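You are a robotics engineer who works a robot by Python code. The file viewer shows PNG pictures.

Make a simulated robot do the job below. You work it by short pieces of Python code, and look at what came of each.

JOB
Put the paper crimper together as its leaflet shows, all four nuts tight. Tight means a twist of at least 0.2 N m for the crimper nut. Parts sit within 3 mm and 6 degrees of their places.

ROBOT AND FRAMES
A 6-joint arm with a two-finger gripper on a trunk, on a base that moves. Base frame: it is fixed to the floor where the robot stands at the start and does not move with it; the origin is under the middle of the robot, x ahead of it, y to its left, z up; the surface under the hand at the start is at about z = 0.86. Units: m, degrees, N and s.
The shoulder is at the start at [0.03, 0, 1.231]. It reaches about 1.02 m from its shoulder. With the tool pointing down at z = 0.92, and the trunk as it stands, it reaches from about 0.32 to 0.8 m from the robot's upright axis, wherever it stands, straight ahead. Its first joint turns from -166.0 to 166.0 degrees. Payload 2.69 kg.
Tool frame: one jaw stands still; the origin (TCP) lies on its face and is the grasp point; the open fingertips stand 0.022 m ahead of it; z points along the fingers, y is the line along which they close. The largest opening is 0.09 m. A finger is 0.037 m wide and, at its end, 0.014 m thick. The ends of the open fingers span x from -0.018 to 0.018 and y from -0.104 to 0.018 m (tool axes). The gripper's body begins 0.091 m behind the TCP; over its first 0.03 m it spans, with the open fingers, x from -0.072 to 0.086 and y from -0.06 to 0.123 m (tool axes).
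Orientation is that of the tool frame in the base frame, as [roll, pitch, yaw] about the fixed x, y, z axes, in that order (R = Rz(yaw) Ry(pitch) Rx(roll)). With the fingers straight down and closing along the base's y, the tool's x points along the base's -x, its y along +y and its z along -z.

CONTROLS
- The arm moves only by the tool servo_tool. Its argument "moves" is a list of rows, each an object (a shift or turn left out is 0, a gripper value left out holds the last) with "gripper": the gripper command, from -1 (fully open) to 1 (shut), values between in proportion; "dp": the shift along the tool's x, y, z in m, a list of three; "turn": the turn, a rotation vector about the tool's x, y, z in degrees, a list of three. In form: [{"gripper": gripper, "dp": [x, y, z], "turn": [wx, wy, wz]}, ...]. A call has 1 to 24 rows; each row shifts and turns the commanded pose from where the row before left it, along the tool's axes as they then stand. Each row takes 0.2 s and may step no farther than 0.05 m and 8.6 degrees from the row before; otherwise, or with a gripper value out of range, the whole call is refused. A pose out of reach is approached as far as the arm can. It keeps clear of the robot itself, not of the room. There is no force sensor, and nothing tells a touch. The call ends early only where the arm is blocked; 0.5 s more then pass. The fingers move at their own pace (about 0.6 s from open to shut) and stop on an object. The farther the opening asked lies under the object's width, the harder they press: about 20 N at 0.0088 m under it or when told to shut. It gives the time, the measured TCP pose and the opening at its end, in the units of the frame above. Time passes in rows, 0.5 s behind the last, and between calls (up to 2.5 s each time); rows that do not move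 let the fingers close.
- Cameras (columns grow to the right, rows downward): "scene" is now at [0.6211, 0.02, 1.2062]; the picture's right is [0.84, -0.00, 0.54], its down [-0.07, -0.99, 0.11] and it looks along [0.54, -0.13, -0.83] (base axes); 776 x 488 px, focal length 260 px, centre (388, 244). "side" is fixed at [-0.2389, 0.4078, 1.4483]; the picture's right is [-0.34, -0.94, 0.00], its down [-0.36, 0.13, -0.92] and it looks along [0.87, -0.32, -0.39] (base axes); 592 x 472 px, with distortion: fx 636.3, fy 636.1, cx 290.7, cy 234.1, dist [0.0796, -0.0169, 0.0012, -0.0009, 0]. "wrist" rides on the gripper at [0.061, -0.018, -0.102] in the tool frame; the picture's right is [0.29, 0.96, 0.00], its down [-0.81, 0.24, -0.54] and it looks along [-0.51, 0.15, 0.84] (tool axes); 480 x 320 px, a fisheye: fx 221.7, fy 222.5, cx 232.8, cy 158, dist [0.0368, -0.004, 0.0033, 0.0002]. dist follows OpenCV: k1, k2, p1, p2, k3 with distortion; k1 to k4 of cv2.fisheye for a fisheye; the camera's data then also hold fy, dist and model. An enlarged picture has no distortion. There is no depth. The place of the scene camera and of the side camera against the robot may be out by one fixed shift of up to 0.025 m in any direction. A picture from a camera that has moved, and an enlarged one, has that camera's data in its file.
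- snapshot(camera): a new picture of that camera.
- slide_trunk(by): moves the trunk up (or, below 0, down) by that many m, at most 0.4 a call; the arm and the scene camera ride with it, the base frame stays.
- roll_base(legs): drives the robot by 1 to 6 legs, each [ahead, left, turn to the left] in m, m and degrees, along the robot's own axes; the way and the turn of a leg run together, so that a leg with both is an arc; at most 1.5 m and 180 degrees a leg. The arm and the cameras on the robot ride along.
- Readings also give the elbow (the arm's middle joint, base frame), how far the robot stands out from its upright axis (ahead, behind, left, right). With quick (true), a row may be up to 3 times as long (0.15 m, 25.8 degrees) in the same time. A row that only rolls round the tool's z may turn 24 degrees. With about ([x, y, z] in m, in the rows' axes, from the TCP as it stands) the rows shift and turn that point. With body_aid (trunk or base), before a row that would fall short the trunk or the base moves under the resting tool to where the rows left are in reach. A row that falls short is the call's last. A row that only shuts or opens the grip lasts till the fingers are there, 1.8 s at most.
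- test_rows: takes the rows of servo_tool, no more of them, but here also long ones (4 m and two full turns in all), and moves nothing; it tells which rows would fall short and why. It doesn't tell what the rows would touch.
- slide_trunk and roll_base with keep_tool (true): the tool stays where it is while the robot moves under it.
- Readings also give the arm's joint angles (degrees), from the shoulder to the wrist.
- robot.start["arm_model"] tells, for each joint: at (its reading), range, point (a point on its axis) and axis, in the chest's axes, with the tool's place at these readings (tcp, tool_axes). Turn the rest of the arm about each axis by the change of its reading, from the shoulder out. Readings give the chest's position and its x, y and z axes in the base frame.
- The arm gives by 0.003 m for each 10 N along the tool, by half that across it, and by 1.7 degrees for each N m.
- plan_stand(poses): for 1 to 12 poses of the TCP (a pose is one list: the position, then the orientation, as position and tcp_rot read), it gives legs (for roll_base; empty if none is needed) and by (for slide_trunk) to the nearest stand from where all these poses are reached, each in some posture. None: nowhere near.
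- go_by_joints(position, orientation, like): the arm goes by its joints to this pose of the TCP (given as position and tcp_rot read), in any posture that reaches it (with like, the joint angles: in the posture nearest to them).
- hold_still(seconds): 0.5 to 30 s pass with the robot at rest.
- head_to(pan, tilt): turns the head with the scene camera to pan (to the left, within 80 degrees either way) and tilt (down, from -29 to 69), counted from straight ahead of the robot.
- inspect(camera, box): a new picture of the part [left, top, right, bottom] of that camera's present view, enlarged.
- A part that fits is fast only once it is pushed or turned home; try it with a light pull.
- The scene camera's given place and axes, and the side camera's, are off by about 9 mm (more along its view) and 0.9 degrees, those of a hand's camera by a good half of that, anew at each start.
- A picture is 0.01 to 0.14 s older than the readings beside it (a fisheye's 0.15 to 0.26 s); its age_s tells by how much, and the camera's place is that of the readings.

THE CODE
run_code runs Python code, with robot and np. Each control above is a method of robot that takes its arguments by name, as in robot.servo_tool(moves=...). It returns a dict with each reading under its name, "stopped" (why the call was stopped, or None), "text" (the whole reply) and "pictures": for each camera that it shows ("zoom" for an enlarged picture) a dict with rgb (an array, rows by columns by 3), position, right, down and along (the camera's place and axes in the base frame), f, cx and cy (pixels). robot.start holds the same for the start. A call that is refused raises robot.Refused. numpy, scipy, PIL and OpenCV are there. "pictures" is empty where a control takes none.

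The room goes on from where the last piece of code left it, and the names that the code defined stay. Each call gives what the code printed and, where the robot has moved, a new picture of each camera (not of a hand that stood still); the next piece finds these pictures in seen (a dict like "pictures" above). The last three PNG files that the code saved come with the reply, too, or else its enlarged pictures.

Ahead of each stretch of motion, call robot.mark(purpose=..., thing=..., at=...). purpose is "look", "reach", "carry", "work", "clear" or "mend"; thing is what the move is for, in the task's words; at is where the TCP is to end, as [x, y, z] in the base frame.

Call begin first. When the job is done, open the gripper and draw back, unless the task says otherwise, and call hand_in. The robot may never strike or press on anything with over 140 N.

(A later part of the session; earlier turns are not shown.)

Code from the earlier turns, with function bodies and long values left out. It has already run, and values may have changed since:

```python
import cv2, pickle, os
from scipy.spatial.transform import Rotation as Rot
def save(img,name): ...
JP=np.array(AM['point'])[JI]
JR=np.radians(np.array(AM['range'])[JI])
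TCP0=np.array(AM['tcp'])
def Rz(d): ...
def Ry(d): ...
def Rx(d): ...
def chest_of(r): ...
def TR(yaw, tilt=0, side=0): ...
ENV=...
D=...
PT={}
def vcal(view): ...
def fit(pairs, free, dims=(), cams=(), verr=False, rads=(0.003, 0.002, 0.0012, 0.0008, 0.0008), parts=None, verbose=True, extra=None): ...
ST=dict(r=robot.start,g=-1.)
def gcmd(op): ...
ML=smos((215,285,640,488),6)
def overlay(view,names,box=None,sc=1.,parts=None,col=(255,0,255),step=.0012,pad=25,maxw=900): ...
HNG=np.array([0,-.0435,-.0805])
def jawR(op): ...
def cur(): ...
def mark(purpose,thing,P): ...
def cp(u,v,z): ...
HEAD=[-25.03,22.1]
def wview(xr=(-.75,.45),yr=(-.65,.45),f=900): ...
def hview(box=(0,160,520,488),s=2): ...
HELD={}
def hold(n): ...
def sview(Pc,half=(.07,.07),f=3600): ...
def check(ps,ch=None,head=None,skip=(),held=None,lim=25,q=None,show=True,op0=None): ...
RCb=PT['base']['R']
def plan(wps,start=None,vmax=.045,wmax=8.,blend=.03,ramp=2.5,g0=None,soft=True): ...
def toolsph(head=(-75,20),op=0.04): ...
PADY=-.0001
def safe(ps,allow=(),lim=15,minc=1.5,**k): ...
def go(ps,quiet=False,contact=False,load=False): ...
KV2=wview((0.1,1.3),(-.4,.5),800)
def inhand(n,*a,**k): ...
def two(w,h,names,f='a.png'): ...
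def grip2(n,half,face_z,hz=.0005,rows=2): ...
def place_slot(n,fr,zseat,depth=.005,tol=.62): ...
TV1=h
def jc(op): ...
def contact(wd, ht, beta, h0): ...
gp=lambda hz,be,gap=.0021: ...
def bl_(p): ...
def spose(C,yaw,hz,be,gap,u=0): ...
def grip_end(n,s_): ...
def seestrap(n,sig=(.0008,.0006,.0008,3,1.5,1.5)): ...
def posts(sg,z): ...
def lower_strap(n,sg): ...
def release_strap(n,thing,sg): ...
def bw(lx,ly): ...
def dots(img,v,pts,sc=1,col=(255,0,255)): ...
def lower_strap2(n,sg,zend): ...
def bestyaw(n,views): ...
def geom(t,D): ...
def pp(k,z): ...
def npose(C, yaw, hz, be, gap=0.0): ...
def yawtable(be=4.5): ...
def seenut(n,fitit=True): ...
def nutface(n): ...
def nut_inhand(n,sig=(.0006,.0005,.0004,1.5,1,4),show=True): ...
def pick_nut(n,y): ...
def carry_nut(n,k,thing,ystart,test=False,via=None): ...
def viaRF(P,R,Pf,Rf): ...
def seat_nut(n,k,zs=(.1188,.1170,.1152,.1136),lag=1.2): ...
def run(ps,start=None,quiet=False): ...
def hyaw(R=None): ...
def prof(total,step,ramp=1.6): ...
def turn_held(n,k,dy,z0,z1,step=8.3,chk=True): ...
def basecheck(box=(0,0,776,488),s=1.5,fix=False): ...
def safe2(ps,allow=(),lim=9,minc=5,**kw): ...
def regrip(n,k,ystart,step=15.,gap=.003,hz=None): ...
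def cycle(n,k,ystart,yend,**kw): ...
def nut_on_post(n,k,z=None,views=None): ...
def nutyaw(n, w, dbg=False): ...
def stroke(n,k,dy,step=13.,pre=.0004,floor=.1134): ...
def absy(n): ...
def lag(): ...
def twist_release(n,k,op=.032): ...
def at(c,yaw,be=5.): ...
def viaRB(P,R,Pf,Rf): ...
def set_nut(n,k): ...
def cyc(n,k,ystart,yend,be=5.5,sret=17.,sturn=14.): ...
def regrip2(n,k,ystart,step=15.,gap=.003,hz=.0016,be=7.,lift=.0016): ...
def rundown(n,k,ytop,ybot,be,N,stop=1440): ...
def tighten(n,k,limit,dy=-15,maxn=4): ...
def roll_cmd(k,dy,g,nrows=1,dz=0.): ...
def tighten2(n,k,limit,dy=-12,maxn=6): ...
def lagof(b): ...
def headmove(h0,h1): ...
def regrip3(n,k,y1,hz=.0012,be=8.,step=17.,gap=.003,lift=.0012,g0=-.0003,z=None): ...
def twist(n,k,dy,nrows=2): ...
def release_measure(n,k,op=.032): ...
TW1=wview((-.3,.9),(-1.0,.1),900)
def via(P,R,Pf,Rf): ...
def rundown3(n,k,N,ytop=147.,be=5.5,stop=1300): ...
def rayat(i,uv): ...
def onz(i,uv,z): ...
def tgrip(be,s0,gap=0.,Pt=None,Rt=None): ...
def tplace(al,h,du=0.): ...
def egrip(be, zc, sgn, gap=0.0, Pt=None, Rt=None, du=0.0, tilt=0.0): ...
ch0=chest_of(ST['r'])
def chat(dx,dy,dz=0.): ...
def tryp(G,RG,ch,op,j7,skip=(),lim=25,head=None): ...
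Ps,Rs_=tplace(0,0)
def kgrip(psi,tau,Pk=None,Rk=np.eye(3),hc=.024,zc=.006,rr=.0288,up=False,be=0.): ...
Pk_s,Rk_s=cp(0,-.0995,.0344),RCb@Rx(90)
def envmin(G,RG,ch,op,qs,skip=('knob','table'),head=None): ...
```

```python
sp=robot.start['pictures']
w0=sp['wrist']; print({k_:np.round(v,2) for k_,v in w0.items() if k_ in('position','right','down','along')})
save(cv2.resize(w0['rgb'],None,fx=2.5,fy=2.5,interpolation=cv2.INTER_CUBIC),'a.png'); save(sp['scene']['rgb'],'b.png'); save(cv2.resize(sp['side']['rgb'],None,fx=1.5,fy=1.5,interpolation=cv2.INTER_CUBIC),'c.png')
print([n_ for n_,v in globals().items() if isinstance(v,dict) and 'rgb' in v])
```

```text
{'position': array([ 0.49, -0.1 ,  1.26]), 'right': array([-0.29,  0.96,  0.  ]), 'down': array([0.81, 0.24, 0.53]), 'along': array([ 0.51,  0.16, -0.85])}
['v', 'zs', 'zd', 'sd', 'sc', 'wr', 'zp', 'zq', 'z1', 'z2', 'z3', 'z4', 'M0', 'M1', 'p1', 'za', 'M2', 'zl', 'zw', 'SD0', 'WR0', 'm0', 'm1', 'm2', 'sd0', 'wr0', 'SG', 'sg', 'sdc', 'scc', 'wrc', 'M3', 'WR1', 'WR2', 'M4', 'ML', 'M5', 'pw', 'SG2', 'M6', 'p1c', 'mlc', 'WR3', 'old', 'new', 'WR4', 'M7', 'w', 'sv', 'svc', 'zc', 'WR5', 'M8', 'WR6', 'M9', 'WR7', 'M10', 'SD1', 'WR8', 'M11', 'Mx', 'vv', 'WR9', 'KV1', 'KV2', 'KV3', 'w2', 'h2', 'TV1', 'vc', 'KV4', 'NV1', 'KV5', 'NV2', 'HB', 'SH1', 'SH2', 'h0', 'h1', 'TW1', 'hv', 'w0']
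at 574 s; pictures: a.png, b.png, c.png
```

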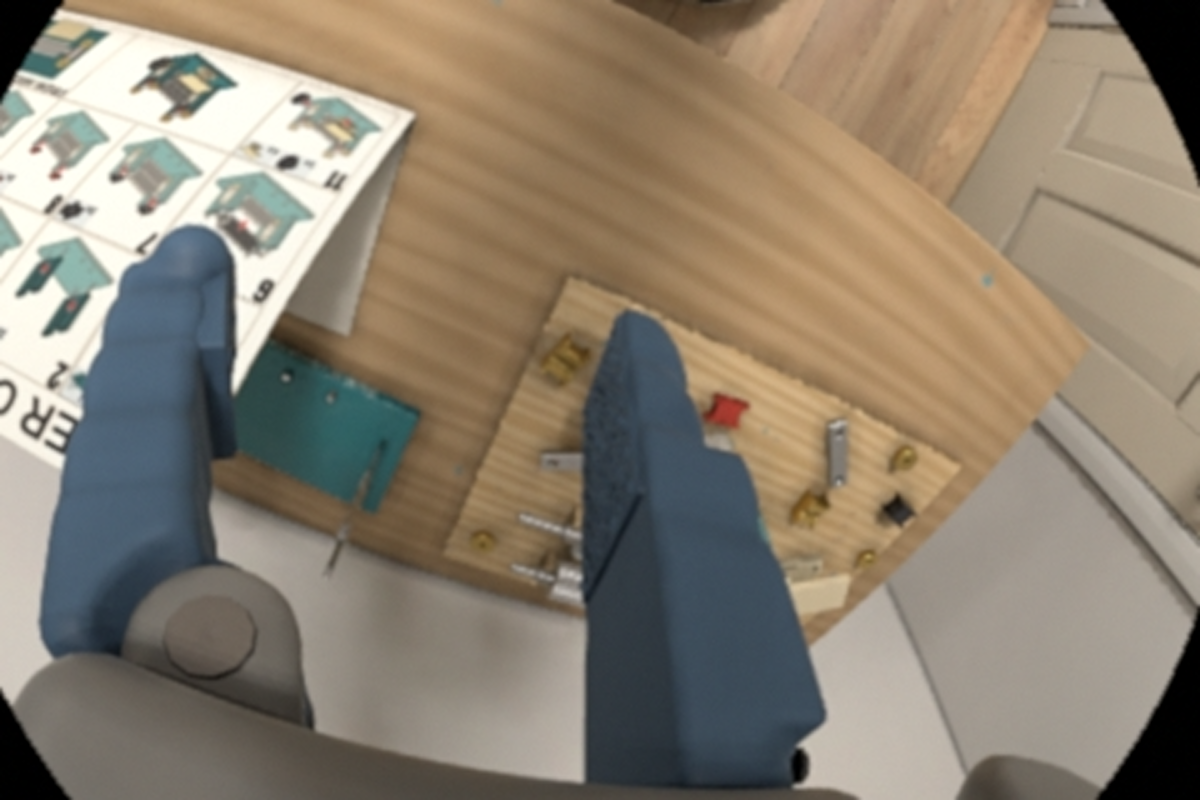

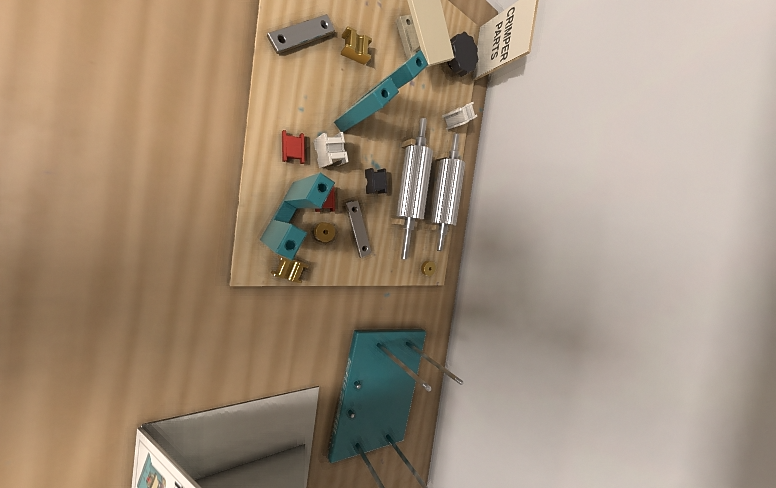

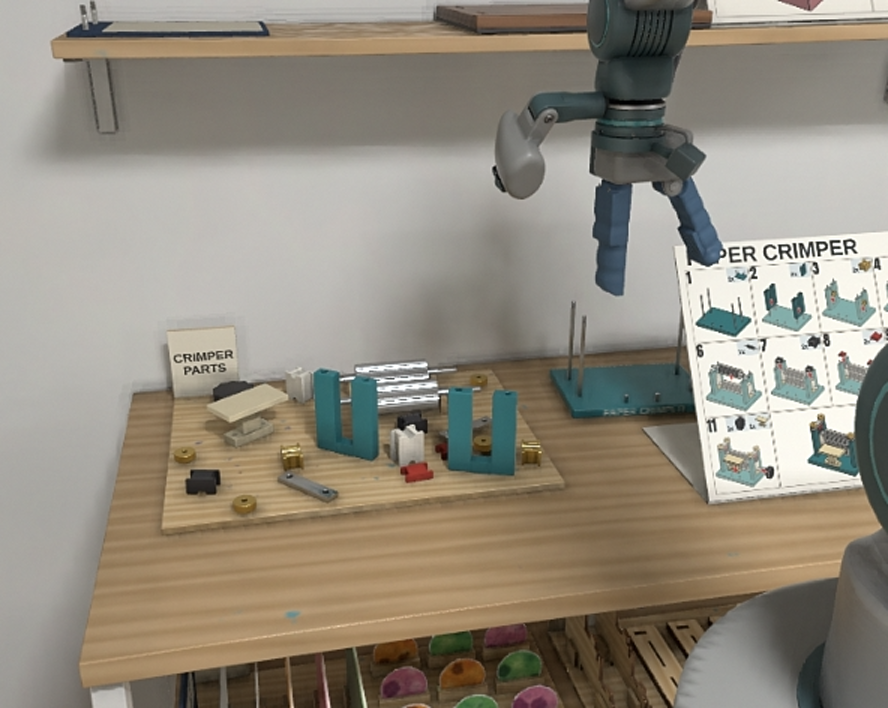

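```python
for n_,v in list(globals().items()):
    if isinstance(v,dict) and 'rgb' in v and 'position' in v and 'along' in v:
        o=np.array(v['position']); 
        if o[0]<.6 and o[0]>0:
            d=np.array([.15,-.45,.05])-o; c=d@np.c_[v['right'],v['down'],v['along']]; print(n_,o.round(2),v['rgb'].shape,round(v['f']),'angle',np.degrees(np.arctan2(c[0],c[2])).round(),np.degrees(np.arctan2(c[1],c[2])).round())
```

```text
wr [ 0.49 -0.1   1.26] (320, 480, 3) 222 angle -17.0 -52.0
za [ 0.49 -0.1   1.26] (480, 480, 3) 197 angle -17.0 -52.0
zw [ 0.49 -0.1   1.26] (480, 480, 3) 197 angle -17.0 -52.0
WR0 [ 0.49 -0.1   1.25] (945, 2160, 3) 900 angle -17.0 -52.0
wr0 [ 0.49 -0.1   1.26] (945, 2160, 3) 900 angle -16.0 -52.0
wrc [ 0.49 -0.1   1.26] (320, 480, 3) 222 angle -16.0 -52.0
WR1 [ 0.49 -0.1   1.26] (675, 1485, 3) 900 angle -17.0 -52.0
M4 [0.52 0.07 1.12] (512, 680, 3) 1040 angle -80.0 10.0
ML [ 0.5  -0.13  1.11] (1218, 2550, 3) 1560 angle 34.0 -23.0
mlc [ 0.49 -0.14  1.1 ] (1218, 2550, 3) 1560 angle 34.0 -22.0
w0 [ 0.49 -0.1   1.26] (320, 480, 3) 222 angle -17.0 -52.0
at 574 s; pictures: none, as the robot has not moved
```

```python
print(ML['cx'],ML['cy']); save(cv2.resize(ML['rgb'],None,fx=.6,fy=.6,interpolation=cv2.INTER_AREA),'a.png')
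```

```text
1038 -246
at 574 s; pictures: a.png
```

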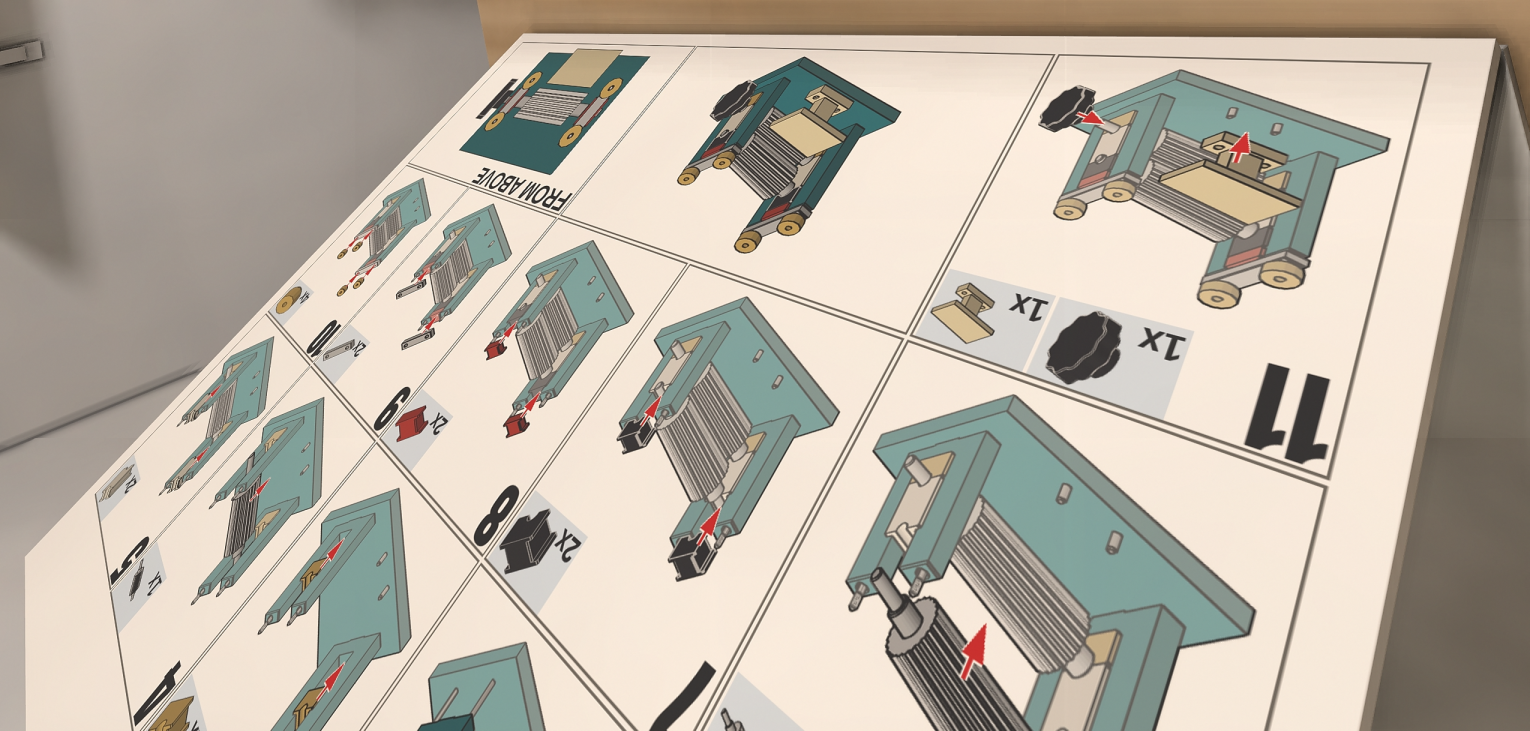

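```python
def egrip(be,zc,sgn=1,gap=0.,Pt=None,Rt=None,du=0.,tilt=0.):
    Pt=PT['table']['P'] if Pt is None else Pt; Rt=PT['table']['R'] if Rt is None else Rt
    R=Rt@TR(0 if sgn>0 else 180)@Rx(-be)@Ry(tilt); E=Pt+Rt@[D['tO']+du,sgn*(D['tV']+gap),D['tH']]; return E-R@[0,PADY,zc],R
chR=chat(-.045,-.22)
for be,zc in ((13,.008),(11,.005)):
 for tilt in (0,-5,-9):
  for du in (0,.004):
    print(be,tilt,du,tryp(*egrip(be,zc,1,0,Ps,Rs_,du,tilt),chR,.09,-160,skip=('table',),lim=14))
print(tryp(*egrip(13,.008,1,0,None,None,.003,-6),ch0,.09,0,skip=('table',),lim=30))
T=toolsph(HEAD,.09); print((T[T[:,1]>.045]*1000).round(0))
```

```text
13 0 0 ik 0.0000 [   3.   41.   80.  -15.   62. -163.] {'gus1:pod': 1.8, 'frA:mov': 3.0, 'frB:fix': 7.8, 'base:mov': 12, 'rollB:fix': 13}
13 0 0.004 ik 0.0000 [   3.   41.   81.  -15.   61. -162.] {'gus1:pod': -1.6, 'frA:mov': 5.1, 'frB:fix': 8.9}
13 -5 0 ik 0.0000 [   3.   44.   74.  -13.   69. -164.] {'frA:mov': 2.5, 'frB:fix': 7.7, 'rollB:mov': 10, 'gus1:pod': 11, 'base:mov': 11, 'rollB:fix': 11}
13 -5 0.004 ik 0.0000 [   3.   44.   75.  -13.   68. -164.] {'frA:mov': 4.0, 'gus1:pod': 7.4, 'frB:fix': 8.8}
13 -9 0 ik 0.0000 [   3.   47.   70.  -12.   75. -165.] {'frA:mov': 2.5, 'rollB:mov': 6.8, 'frB:fix': 7.6, 'rollB:fix': 9.7, 'base:mov': 11, 'rollA:mov': 13}
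13 -9 0.004 ik 0.0000 [   3.   46.   71.  -12.   74. -165.] {'frA:mov': 3.4, 'frB:fix': 8.9, 'rollB:mov': 11, 'base:mov': 13}
11 0 0 ik 0.0000 [   4.   41.   80.  -13.   61. -164.] {'frA:mov': 3.6, 'gus1:pod': 3.8, 'frB:fix': 7.3, 'base:mov': 13, 'rollB:fix': 13}
11 0 0.004 ik 0.0000 [   4.   41.   81.  -13.   60. -164.] {'gus1:pod': 0.7, 'frA:mov': 5.6, 'frB:fix': 8.4}
11 -5 0 ik 0.0000 [   4.   44.   75.  -11.   68. -166.] {'frA:mov': 3.2, 'frB:fix': 7.3, 'rollB:mov': 10, 'rollB:fix': 11, 'gus1:pod': 12, 'base:mov': 12}
11 -5 0.004 ik 0.0000 [   4.   44.   76.  -11.   67. -166.] {'frA:mov': 4.7, 'frB:fix': 8.5, 'gus1:pod': 8.8}
11 -9 0 ik 0.0000 [   4.   47.   70.  -10.   74. -167.] {'frA:mov': 3.1, 'frB:fix': 7.3, 'rollB:mov': 7.3, 'rollB:fix': 9.6, 'base:mov': 11, 'nutA:pod': 13}
11 -9 0.004 ik 0.0000 [   4.   46.   71.  -10.   73. -167.] {'frA:mov': 4.1, 'frB:fix': 8.6, 'rollB:mov': 11}
ik 0.0000 [-20.  52.  61.  15.  63. -12.] {}
[[   0.   60. -163.   18.]
 [   0.   80. -163.   18.]
 [   0.  100. -163.   18.]
 [ -12.   83. -110.   36.]
 [ -18.   77.  -96.   36.]
 [ -35.   83. -121.   36.]
 [ -42.   77. -107.   36.]
 [ -41.   78.  -78.   18.]]
at 574 s; pictures: none, as the robot has not moved
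```

```python
THING='table'; TB=dict(be=13,zc=.008,du=.004,tilt=-8)
P,R=cur(); G,RG=egrip(gap=.0010,**TB)
wp=[(P+R@[0,.0015,0]+[0,0,.021],R,None),(np.array([.86,-.05,1.03]),TR(48)@Rx(-9),.06),(G+[0,-.03,.075],RG,.09),(G+[0,0,.04],RG,.09)]
bl=[.008,.08,.04,.015]
ps=plan(wp+[(G+[0,0,.019],RG,.09)],blend=bl); print(G.round(4))
if safe(ps,allow=('nutD:fix',),lim=20,minc=2.5):
    mark('reach',THING,G); go(ps)
    w=wview((-1.0,.3),(-.7,.45),700); h=hview((0,160,520,488),2); 
    save(overlay(w,['table'],box=(0,0,*w['rgb'].shape[1::-1])),'a.png'); save(overlay(h,['table','knob'],box=(0,0,*h['rgb'].shape[1::-1])),'b.png')
```

```text
[0.8446 0.2988 0.9299]
rows 32 ik err 0.0000 q end [-20.  50.  63.  16.  62. -12.] max dq [2. 1. 2. 1. 1. 3.] {'nutD:fix': (2.7, 0), 'table:mov': (4.9, 31), 'nutD:mov': (5.7, 0), 'table:fix': (7.3, 31), 'strap2:fix': (11, 0), 'strap2:mov': (13, 0), 'nutC:fix': (13, 0), 'base:fix': (14, 0), 'base:mov': (17, 0), 'shelf:arm': (17, 9)}
t 578.6 pos [0.8464 0.2978 0.9494] err uvz [ 2.  -0.6  0.4] deg [-0.14 -0.06 -0.15] open 0.088 q [-20, 49, 0, 63, 15, 62, -12] chest z 1.0523
at 579 s; pictures: scene, wrist, side, a.png, b.png
```

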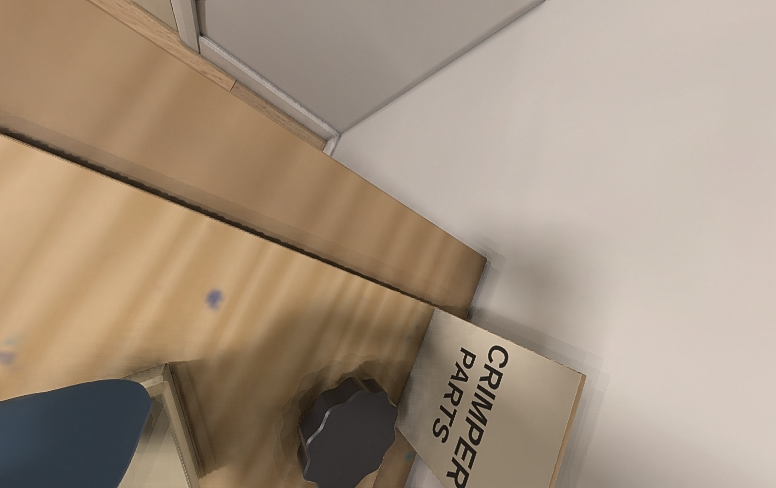

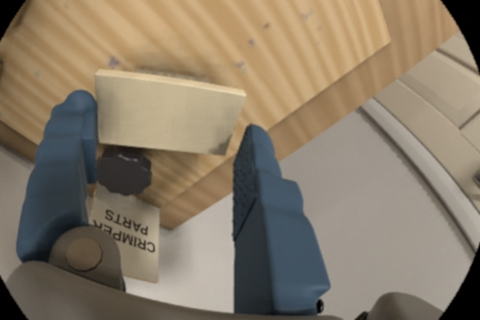

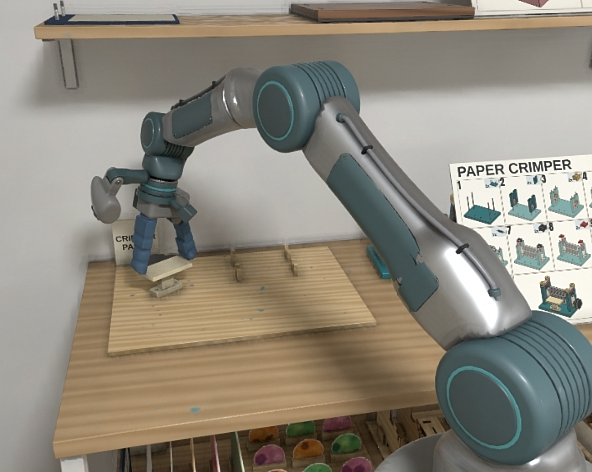

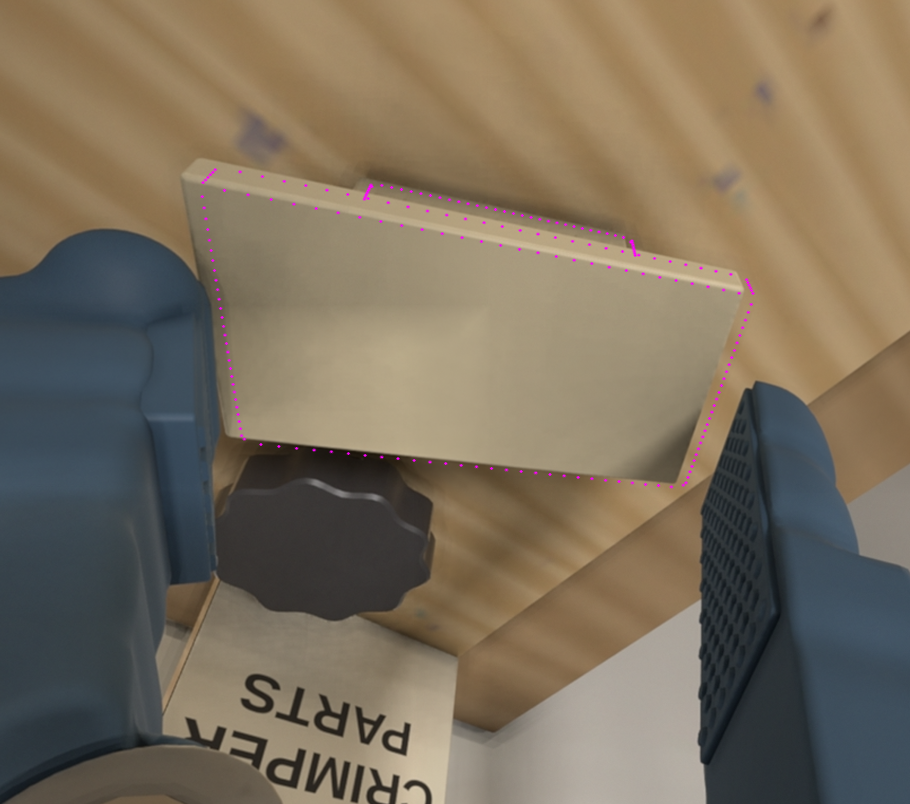

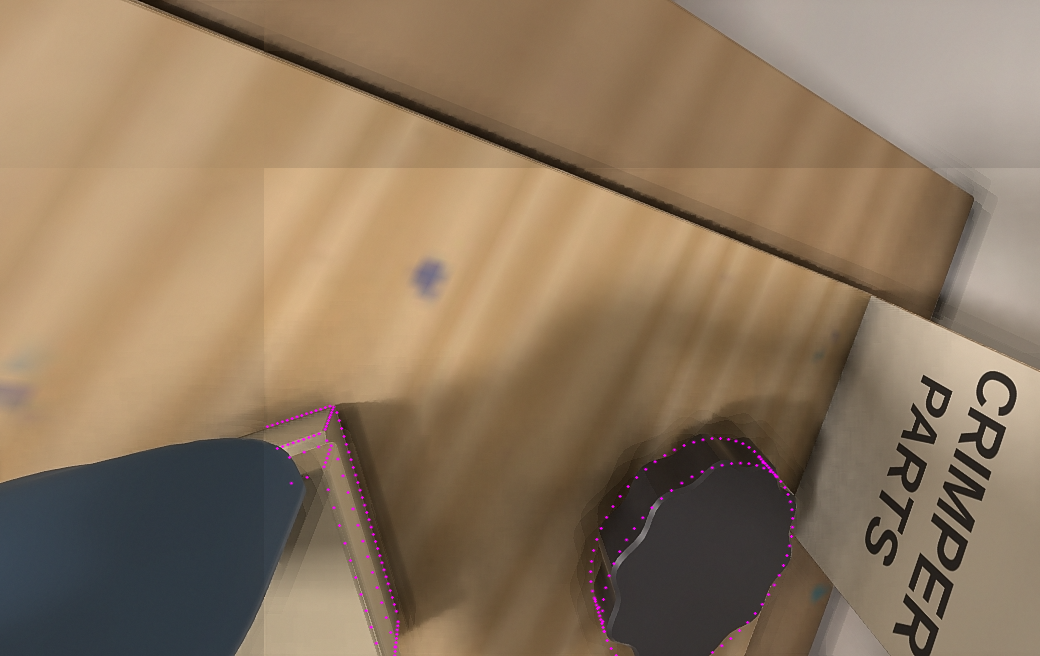

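```python
go([(G+[0,0,.016],RG,-1.)])
w=wview((-1.0,.3),(-.7,.45),900); h=hview((0,300,260,488),4); TW2,TH2=w,h
fit([(TV1,['table']),(TW1,['table']),(KV2,['table']),(TW2,['table']),(TH2,['table'])],{'table':'xyc'},dims=('tU','tV','tH','tT','tO'),verr=True,rads=(.002,.0012,.0008,.0006),verbose=2)
print((TW2['err']*1000).round(2))
def bulbdots(op,r=.007):
    P,R=cur(); c=HNG+jawR(op)@np.array([0,-.0085,.0885]); o=R.T@(vcal(w)['position']-P); d=(c-o)/np.linalg.norm(c-o); e1=np.cross(d,[1,0,0]); e1/=np.linalg.norm(e1); e2=np.cross(d,e1)
    return np.array([P+R@(c+r*(np.cos(t)*e1+np.sin(t)*e2)) for t in np.linspace(0,6.28,40)])
img=overlay(w,['table'],box=(0,0,*w['rgb'].shape[1::-1])); save(dots(img,vcal(w),bulbdots(.09),1),'a.png')
```

```text
t 579.0 pos [0.8453 0.2986 0.947 ] err uvz [ 0.8 -0.1  1. ] deg [-0.36 -0.19 -0.1 ] open 0.0891 q [-20, 49, 0, 64, 15, 61, -12] chest z 1.0524
table   [864.1 259.8 867.7] [ 0.    0.   26.16] n 520 mad 0.15 sd [0.1  0.1  2.45]
{'tU': 24.7, 'tV': 44.43, 'tH': 54.42, 'tT': 7.73, 'tO': -3.19}
[ 0.08 -0.12  0.   -0.29 -0.2  -0.24]
at 579 s; pictures: scene, wrist, side, a.png
```

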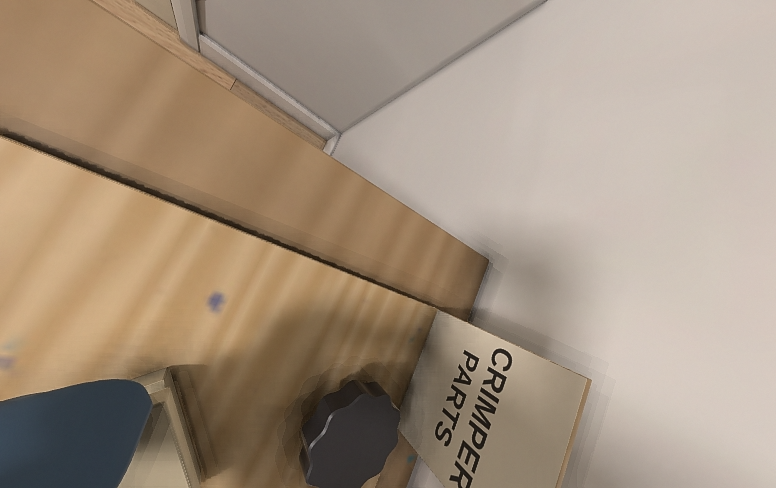

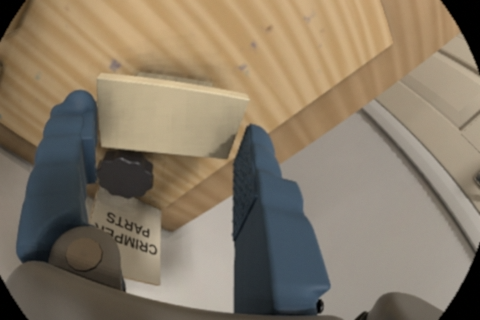

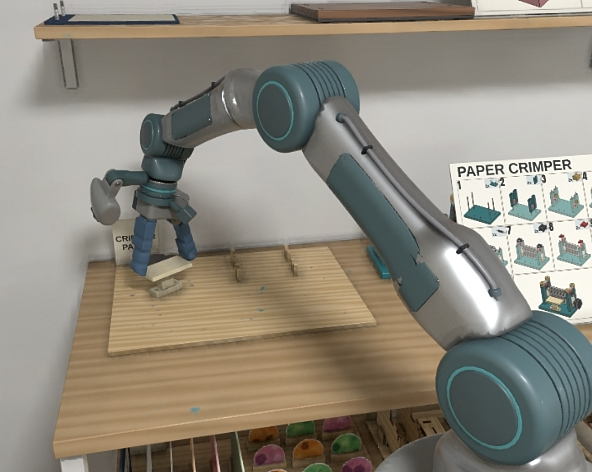

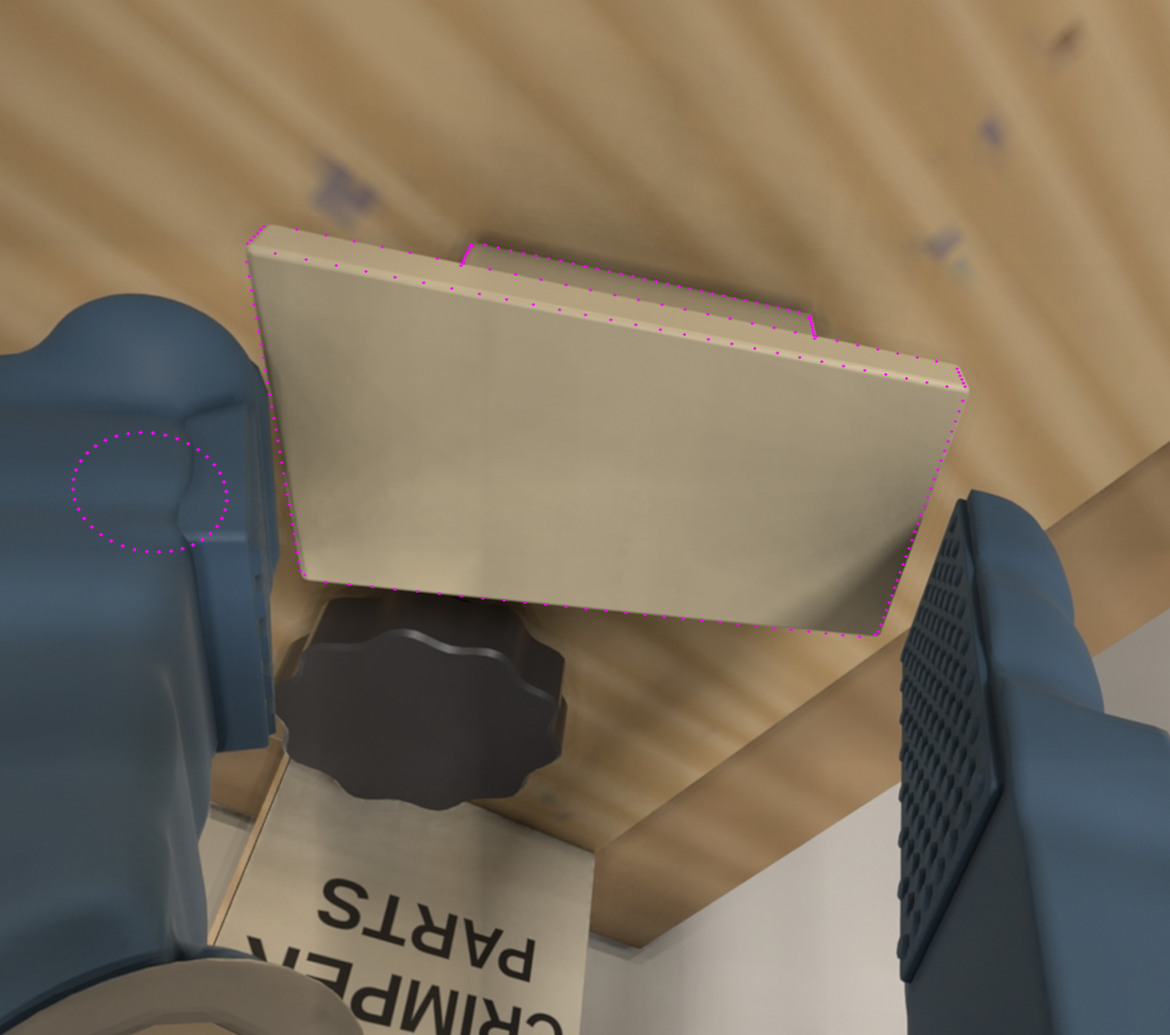

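```python
P,R=cur(); v=vcal(TW2); Rv=np.c_[v['right'],v['down'],v['along']]; o=R.T@(v['position']-P)
for uv in [(962,498),(972,490),(1010,503),(1040,528),(1062,565),(1074,612),(1095,655),(1103,710),(1165,732)]:
    d=R.T@Rv@np.array([(uv[0]-v['cx'])/v['f'],(uv[1]-v['cy'])/v['f'],1]); print(uv,[((o+d*(x-o[0])/d[0])[1:]*1000).round(1).tolist() for x in (0,.006,.012,.0185)])
hh=hview((0,360,200,488),5); v=vcal(hh); Rv=np.c_[v['right'],v['down'],v['along']]; save(hh['rgb'],'a.png')
s=sview(P+R@[0,0,-.01],(.05,.05),3800); save(cv2.resize(s['rgb'],None,fx=2.5,fy=2.5,interpolation=cv2.INTER_CUBIC),'b.png')
```

```text
(962, 498) [[7.9, 58.2], [5.0, 43.3], [2.2, 28.4], [-0.9, 12.2]]
(972, 490) [[10.3, 63.9], [7.3, 48.5], [4.2, 33.0], [0.9, 16.3]]
(1010, 503) [[18.5, 62.7], [14.7, 47.4], [10.9, 32.1], [6.8, 15.4]]
(1040, 528) [[24.0, 54.3], [19.7, 39.7], [15.4, 25.1], [10.7, 9.3]]
(1062, 565) [[26.4, 40.0], [21.9, 26.7], [17.4, 13.4], [12.5, -1.0]]
(1074, 612) [[25.9, 22.8], [21.5, 11.1], [17.0, -0.7], [12.2, -13.4]]
(1095, 655) [[27.4, 10.4], [22.8, -0.2], [18.2, -10.9], [13.2, -22.4]]
(1103, 710) [[25.8, -4.5], [21.4, -13.8], [16.9, -23.1], [12.1, -33.2]]
(1165, 732) [[35.1, -6.1], [29.8, -15.3], [24.5, -24.4], [18.8, -34.3]]
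at 579 s; pictures: a.png, b.png
```

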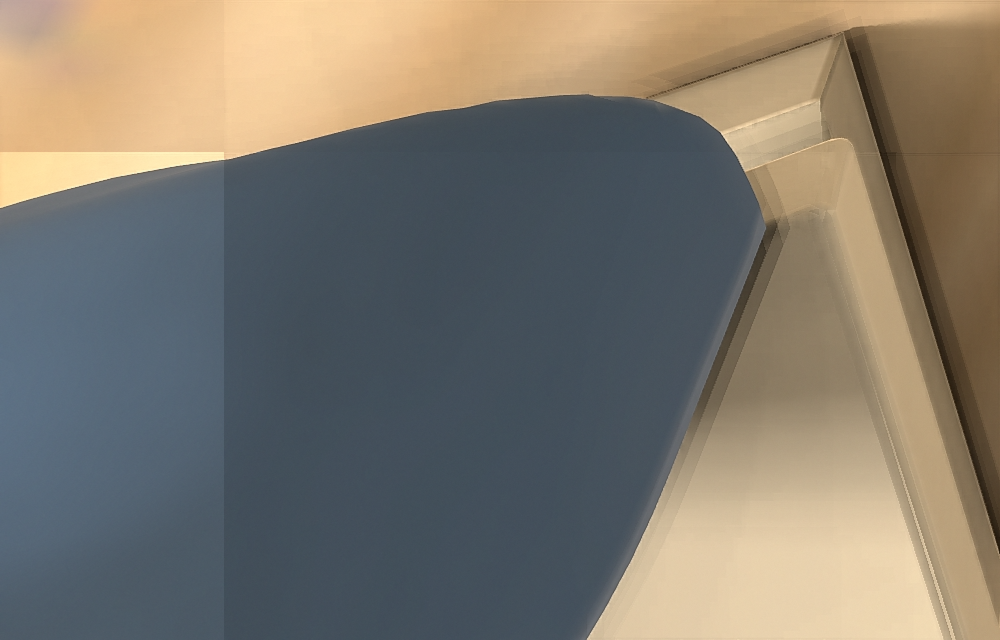

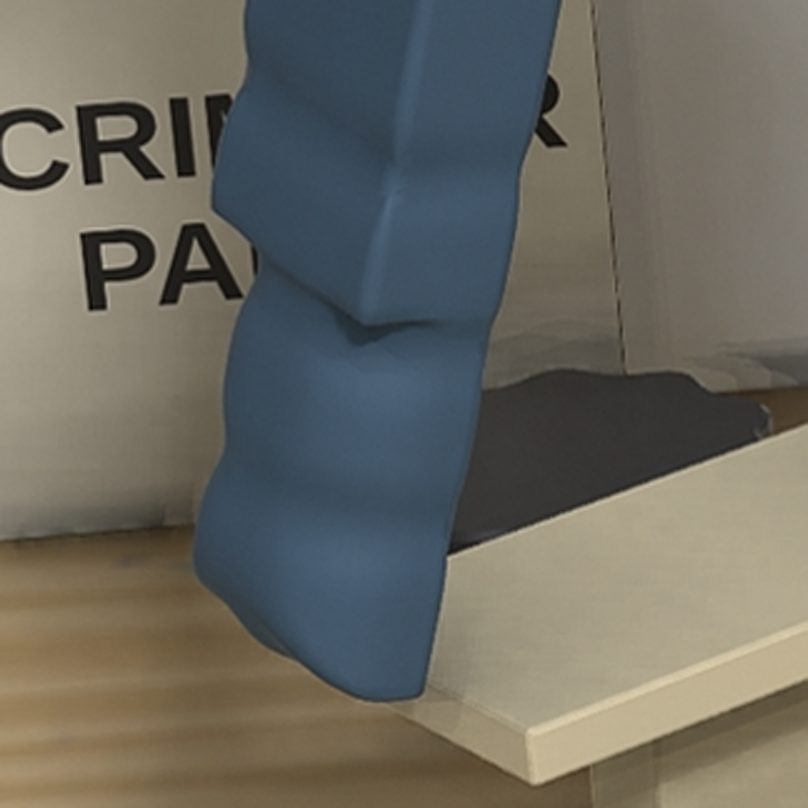

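```python
def wgrip(be,zc,sig,gap=0.,Pt=None,Rt=None,dv=0.):
    Pt=PT['table']['P'] if Pt is None else Pt; Rt=PT['table']['R'] if Rt is None else Rt
    R=Rt@TR(90)@Rx(-be)@Ry(sig); E=Pt+Rt@[D['tO']-D['tU']-gap,-dv,D['tH']]; return E-R@[0,PADY,zc],R
def tplace(al,h,du=0.,dv=0.): return cp(D['gU']+du,dv,h),RCb@Ry(-al)@Rz(180)
def rollgap(G,RG):
    pts=np.array([G+RG@[x,.007,z] for x in(-.01,0,.01) for z in np.linspace(.011,-.02,32)]); L=(pts-PT['rollB']['P'])@RCb; return (np.hypot(L[:,0],L[:,2]).min()-.011-D['rR'])*1000
for sig in (0,-12,-18,12):
  for al,be in ((14,4),(15,3)):
    for h in (.014,.0065):
        G,RG=wgrip(be,.0055,sig,0,*tplace(al,h)); print(sig,al,be,h,'lean v %.2f'%(-RCb.T@RG[:,2])[1],'gap %.1f'%rollgap(G,RG),tryp(G,RG,ch0,.055,75,skip=('table',),lim=24))
for sig in (-12,-18): print(tryp(*wgrip(4,.0055,sig),ch0,.062,-100,skip=('table',),lim=40))
```

```text
0 14 4 0.014 lean v 0.00 gap 1.8 ik 0.0000 [25. 33. 93.  6. 36. 73.] {'rollB:fix': -0.6, 'leaflet:body': 7.7, 'leaflet:arm': 16, 'rollA:fix': 16}
0 14 4 0.0065 lean v 0.00 gap 3.5 ik 0.0000 [25. 34. 93.  6. 36. 73.] {'rollB:fix': 1.2, 'leaflet:body': 5.0, 'leaflet:arm': 9.5, 'rollA:fix': 11, 'gus1:arm': 20}
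0 15 3 0.014 lean v 0.00 gap 2.8 ik 0.0000 [25. 33. 93.  6. 36. 73.] {'rollB:fix': 0.4, 'leaflet:body': 6.9, 'leaflet:arm': 16, 'rollA:fix': 17}
0 15 3 0.0065 lean v 0.00 gap 4.4 ik 0.0000 [25. 34. 93.  6. 35. 73.] {'rollB:fix': 2.1, 'leaflet:body': 4.0, 'leaflet:arm': 9.2, 'rollA:fix': 12, 'gus1:arm': 20}
-12 14 4 0.014 lean v 0.21 gap 1.5 ik 0.0000 [ 20.  33.  94. -17.  35.  97.] {'rollB:fix': -0.7, 'rollA:fix': 15, 'leaflet:body': 17}
-12 14 4 0.0065 lean v 0.21 gap 3.5 ik 0.0000 [ 20.  34.  95. -18.  34.  98.] {'rollB:fix': 1.2, 'rollA:fix': 9.5, 'leaflet:body': 15, 'leaflet:arm': 19}
-12 15 3 0.014 lean v 0.21 gap 2.5 ik 0.0000 [ 20.  33.  95. -17.  34.  97.] {'rollB:fix': 0.3, 'leaflet:body': 16, 'rollA:fix': 16}
-12 15 3 0.0065 lean v 0.21 gap 4.4 ik 0.0000 [ 20.  33.  95. -18.  34.  98.] {'rollB:fix': 2.1, 'rollA:fix': 10, 'leaflet:body': 14, 'leaflet:arm': 19}
-18 14 4 0.014 lean v 0.31 gap 1.4 ik 0.0000 [ 18.  33.  95. -29.  36. 109.] {'rollB:fix': -0.8, 'rollA:fix': 14}
-18 14 4 0.0065 lean v 0.31 gap 3.5 ik 0.0000 [ 18.  34.  95. -30.  35. 110.] {'rollB:fix': 1.2, 'rollA:fix': 8.9}
-18 15 3 0.014 lean v 0.31 gap 2.4 ik 0.0000 [ 18.  33.  95. -29.  36. 109.] {'rollB:fix': 0.2, 'rollA:fix': 15}
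-18 15 3 0.0065 lean v 0.31 gap 4.4 ik 0.0000 [ 18.  34.  95. -30.  35. 110.] {'rollB:fix': 2.1, 'rollA:fix': 9.9}
12 14 4 0.014 lean v -0.21 gap 1.5 ik 0.0000 [30. 36. 90. 25. 44. 55.] {'gus1:body': -1.4, 'rollB:fix': -0.8, 'gus1:arm': 2.5, 'leaflet:body': 3.8, 'leaflet:arm': 3.9, 'rollA:fix': 15, 'gus1:mov': 20}
12 14 4 0.0065 lean v -0.21 gap 3.5 ik 0.0000 [30. 36. 90. 25. 43. 54.] {'gus1:arm': -4.5, 'leaflet:arm': -2.7, 'gus1:body': -1.7, 'rollB:fix': 1.3, 'leaflet:body': 1.6, 'rollA:fix': 9.5, 'gus1:mov': 20, 'nutB:pod': 20}
12 15 3 0.014 lean v -0.21 gap 2.5 ik 0.0000 [30. 35. 90. 25. 44. 55.] {'gus1:body': -1.5, 'rollB:fix': 0.2, 'gus1:arm': 2.3, 'leaflet:body': 3.0, 'leaflet:arm': 3.6, 'rollA:fix': 16, 'gus1:mov': 20}
12 15 3 0.0065 lean v -0.21 gap 4.4 ik 0.0000 [30. 36. 90. 25. 43. 54.] {'gus1:arm': -4.7, 'leaflet:arm': -3.0, 'gus1:body': -1.7, 'leaflet:body': 0.6, 'rollB:fix': 2.2, 'rollA:fix': 10, 'gus1:mov': 20, 'nutB:pod': 21}
ik 0.0000 [ -17.   56.   54.   11.   76. -102.] {'knob:mov': 19, 'board:fix': 36, 'board:mov': 39}
ik 0.0000 [ -15.   57.   53.   17.   78. -105.] {'knob:mov': 18, 'board:fix': 35, 'board:mov': 38}
at 579 s; pictures: none, as the robot has not moved
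```

```python
TB=dict(be=3,zc=.005,sig=-14); P,R=cur(); G,RG=wgrip(gap=.0025,**TB)
def slerp(R0,R1,t): return R0@Rot.from_rotvec(Rot.from_matrix(R0.T@R1).as_rotvec()*t).as_matrix()
Gh=G+[0,0,.030]
wp=[(P+(Gh-P)*.25+[0,0,.008],slerp(R,RG,.2),.085),(Gh+[0,0,.002],slerp(R,RG,.93),.064)]
ps=plan(wp+[(G+[0,0,.020],RG,.064)],blend=[.012,.006],ramp=2.)
if safe(ps+[(G,RG,ps[-1][2])],allow=('table:fix',),lim=20,minc=2.5):
    check(ps,lim=20); mark('reach',THING,G); go(ps)
    w=wview((-1.0,.3),(-.9,.45),700); h=hview((0,160,520,488),2)
    save(overlay(w,['table'],box=(0,0,*w['rgb'].shape[1::-1])),'a.png'); save(overlay(h,['table'],box=(0,0,*h['rgb'].shape[1::-1])),'b.png')
```

```text
rows 30 ik err 0.0000 q end [ -16.   55.   56.   14.   75. -104.] max dq [0. 1. 1. 0. 1. 4.] {'table:fix': (2.3, 29), 'table:mov': (5.6, 0)}
rows 14 ik err 0.0000 q end [ -16.   54.   55.   14.   77. -104.] max dq [1. 0. 1. 1. 2. 9.] {'table:fix': (4.5, 13), 'table:mov': (6.8, 0)}
t 582.3 pos [0.8385 0.2452 0.9471] err uvz [1.  0.1 0.1] deg [ 0.09  0.22 -0.1 ] open 0.0637 q [-16, 53, 0, 56, 14, 77, -103] chest z 1.0523
at 582 s; pictures: scene, wrist, side, a.png, b.png
```

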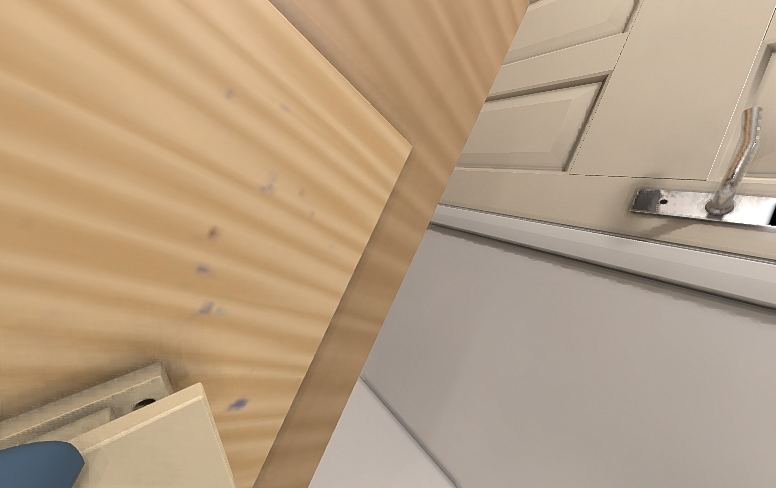

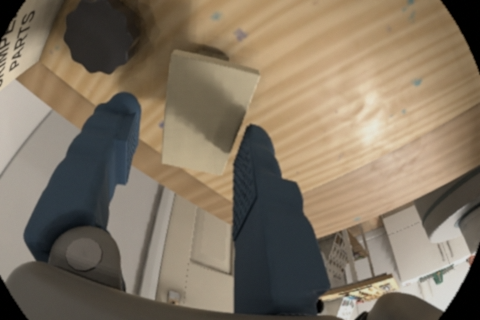

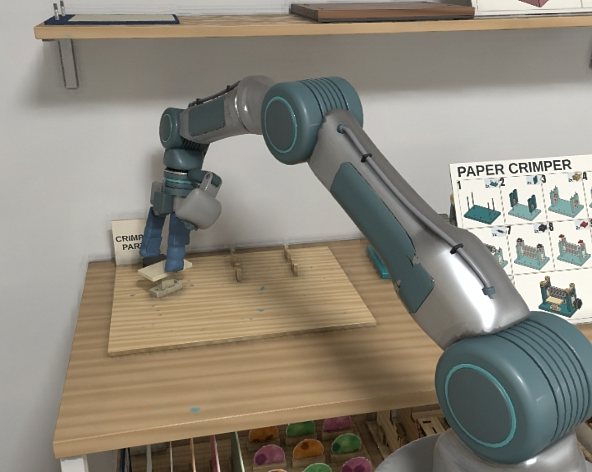

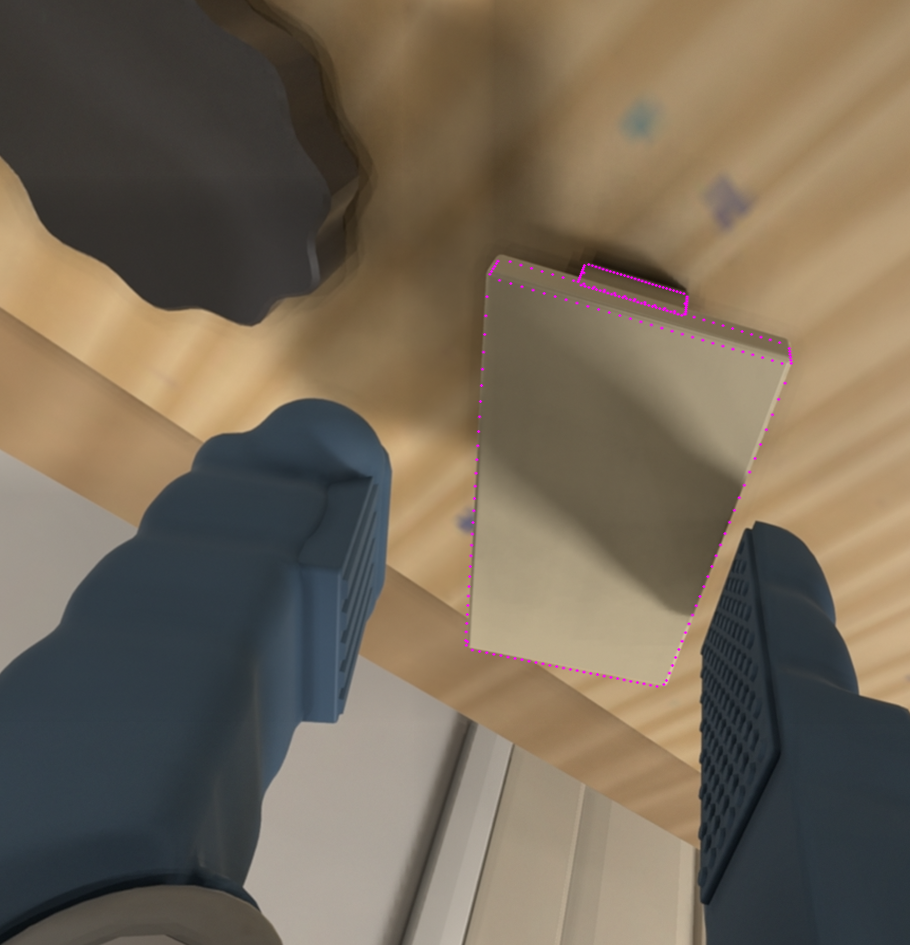

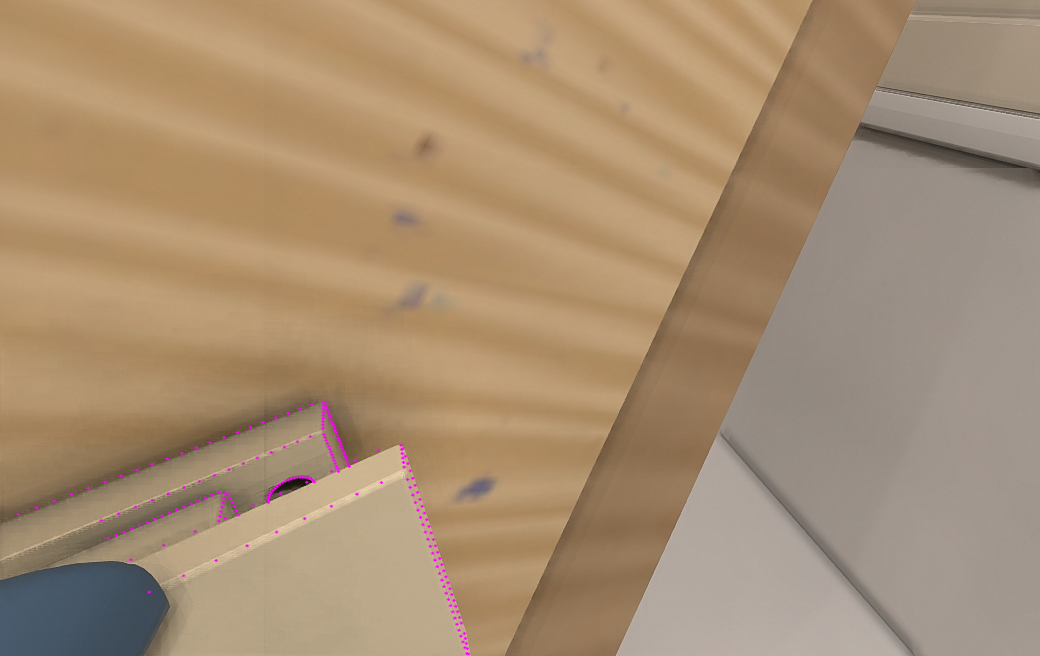

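```python
KV6=wview((-1.25,-.35),(-1.0,-.1),900)
G1,_=wgrip(gap=.0013,**TB); go(plan([(G1,RG,.060)],vmax=.014,ramp=1.2))
P,R=cur(); G0,_=wgrip(gap=.0002,**TB); print('to go (tool)',(R.T@(G0-P)*1000).round(2))
r=go([(G0,RG,ST['g']),(G0,RG,1.),(G0,RG,1.)],contact=True); P,R=cur(); print('left',(R.T@(G0-P)*1000).round(2))
hold('table')
w=wview((-.8,.35),(-.9,.35),900); h=hview((0,300,300,488),3); inhand('table',[w,h],sig=(.001,.001,.001,2,2,2),rads=(.002,.0012,.0008,.0006))
print('held',(HELD['table'][0]*1000).round(2)); save(overlay(w,['table']),'a.png'); save(overlay(h,['table'],box=(0,0,*h['rgb'].shape[1::-1])),'b.png')
```

```text
t 583.3 pos [0.8386 0.2455 0.9267] err uvz [ 0.1 -0.4 -0.3] deg [ 0.22 -0.12 -0.14] open 0.0608 q [-16, 54, 0, 57, 14, 74, -104] chest z 1.0523
to go (tool) [-0.45 -1.25 -0.23]
t 584.4 pos [0.8395 0.2467 0.9275] err uvz [-0.2  0.3  0.5] deg [-0.01 -0.37  0.39] open 0.0497 q [-16, 54, 0, 57, 14, 74, -104] chest z 1.0523
left [0.45 0.03 0.4 ]
table   [864.2 259.4 868. ] [-0.12  0.06 26.32] n 163 mad 0.13 sd [0.17 0.12 0.16 4.17 4.59 3.68]
moved in hand mm [ 0.36  0.09 -0.4 ] deg [-0.1   0.13 -0.14]
held [ 13.65 -30.54  56.47]
at 584 s; pictures: scene, wrist, side, a.png, b.png
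```

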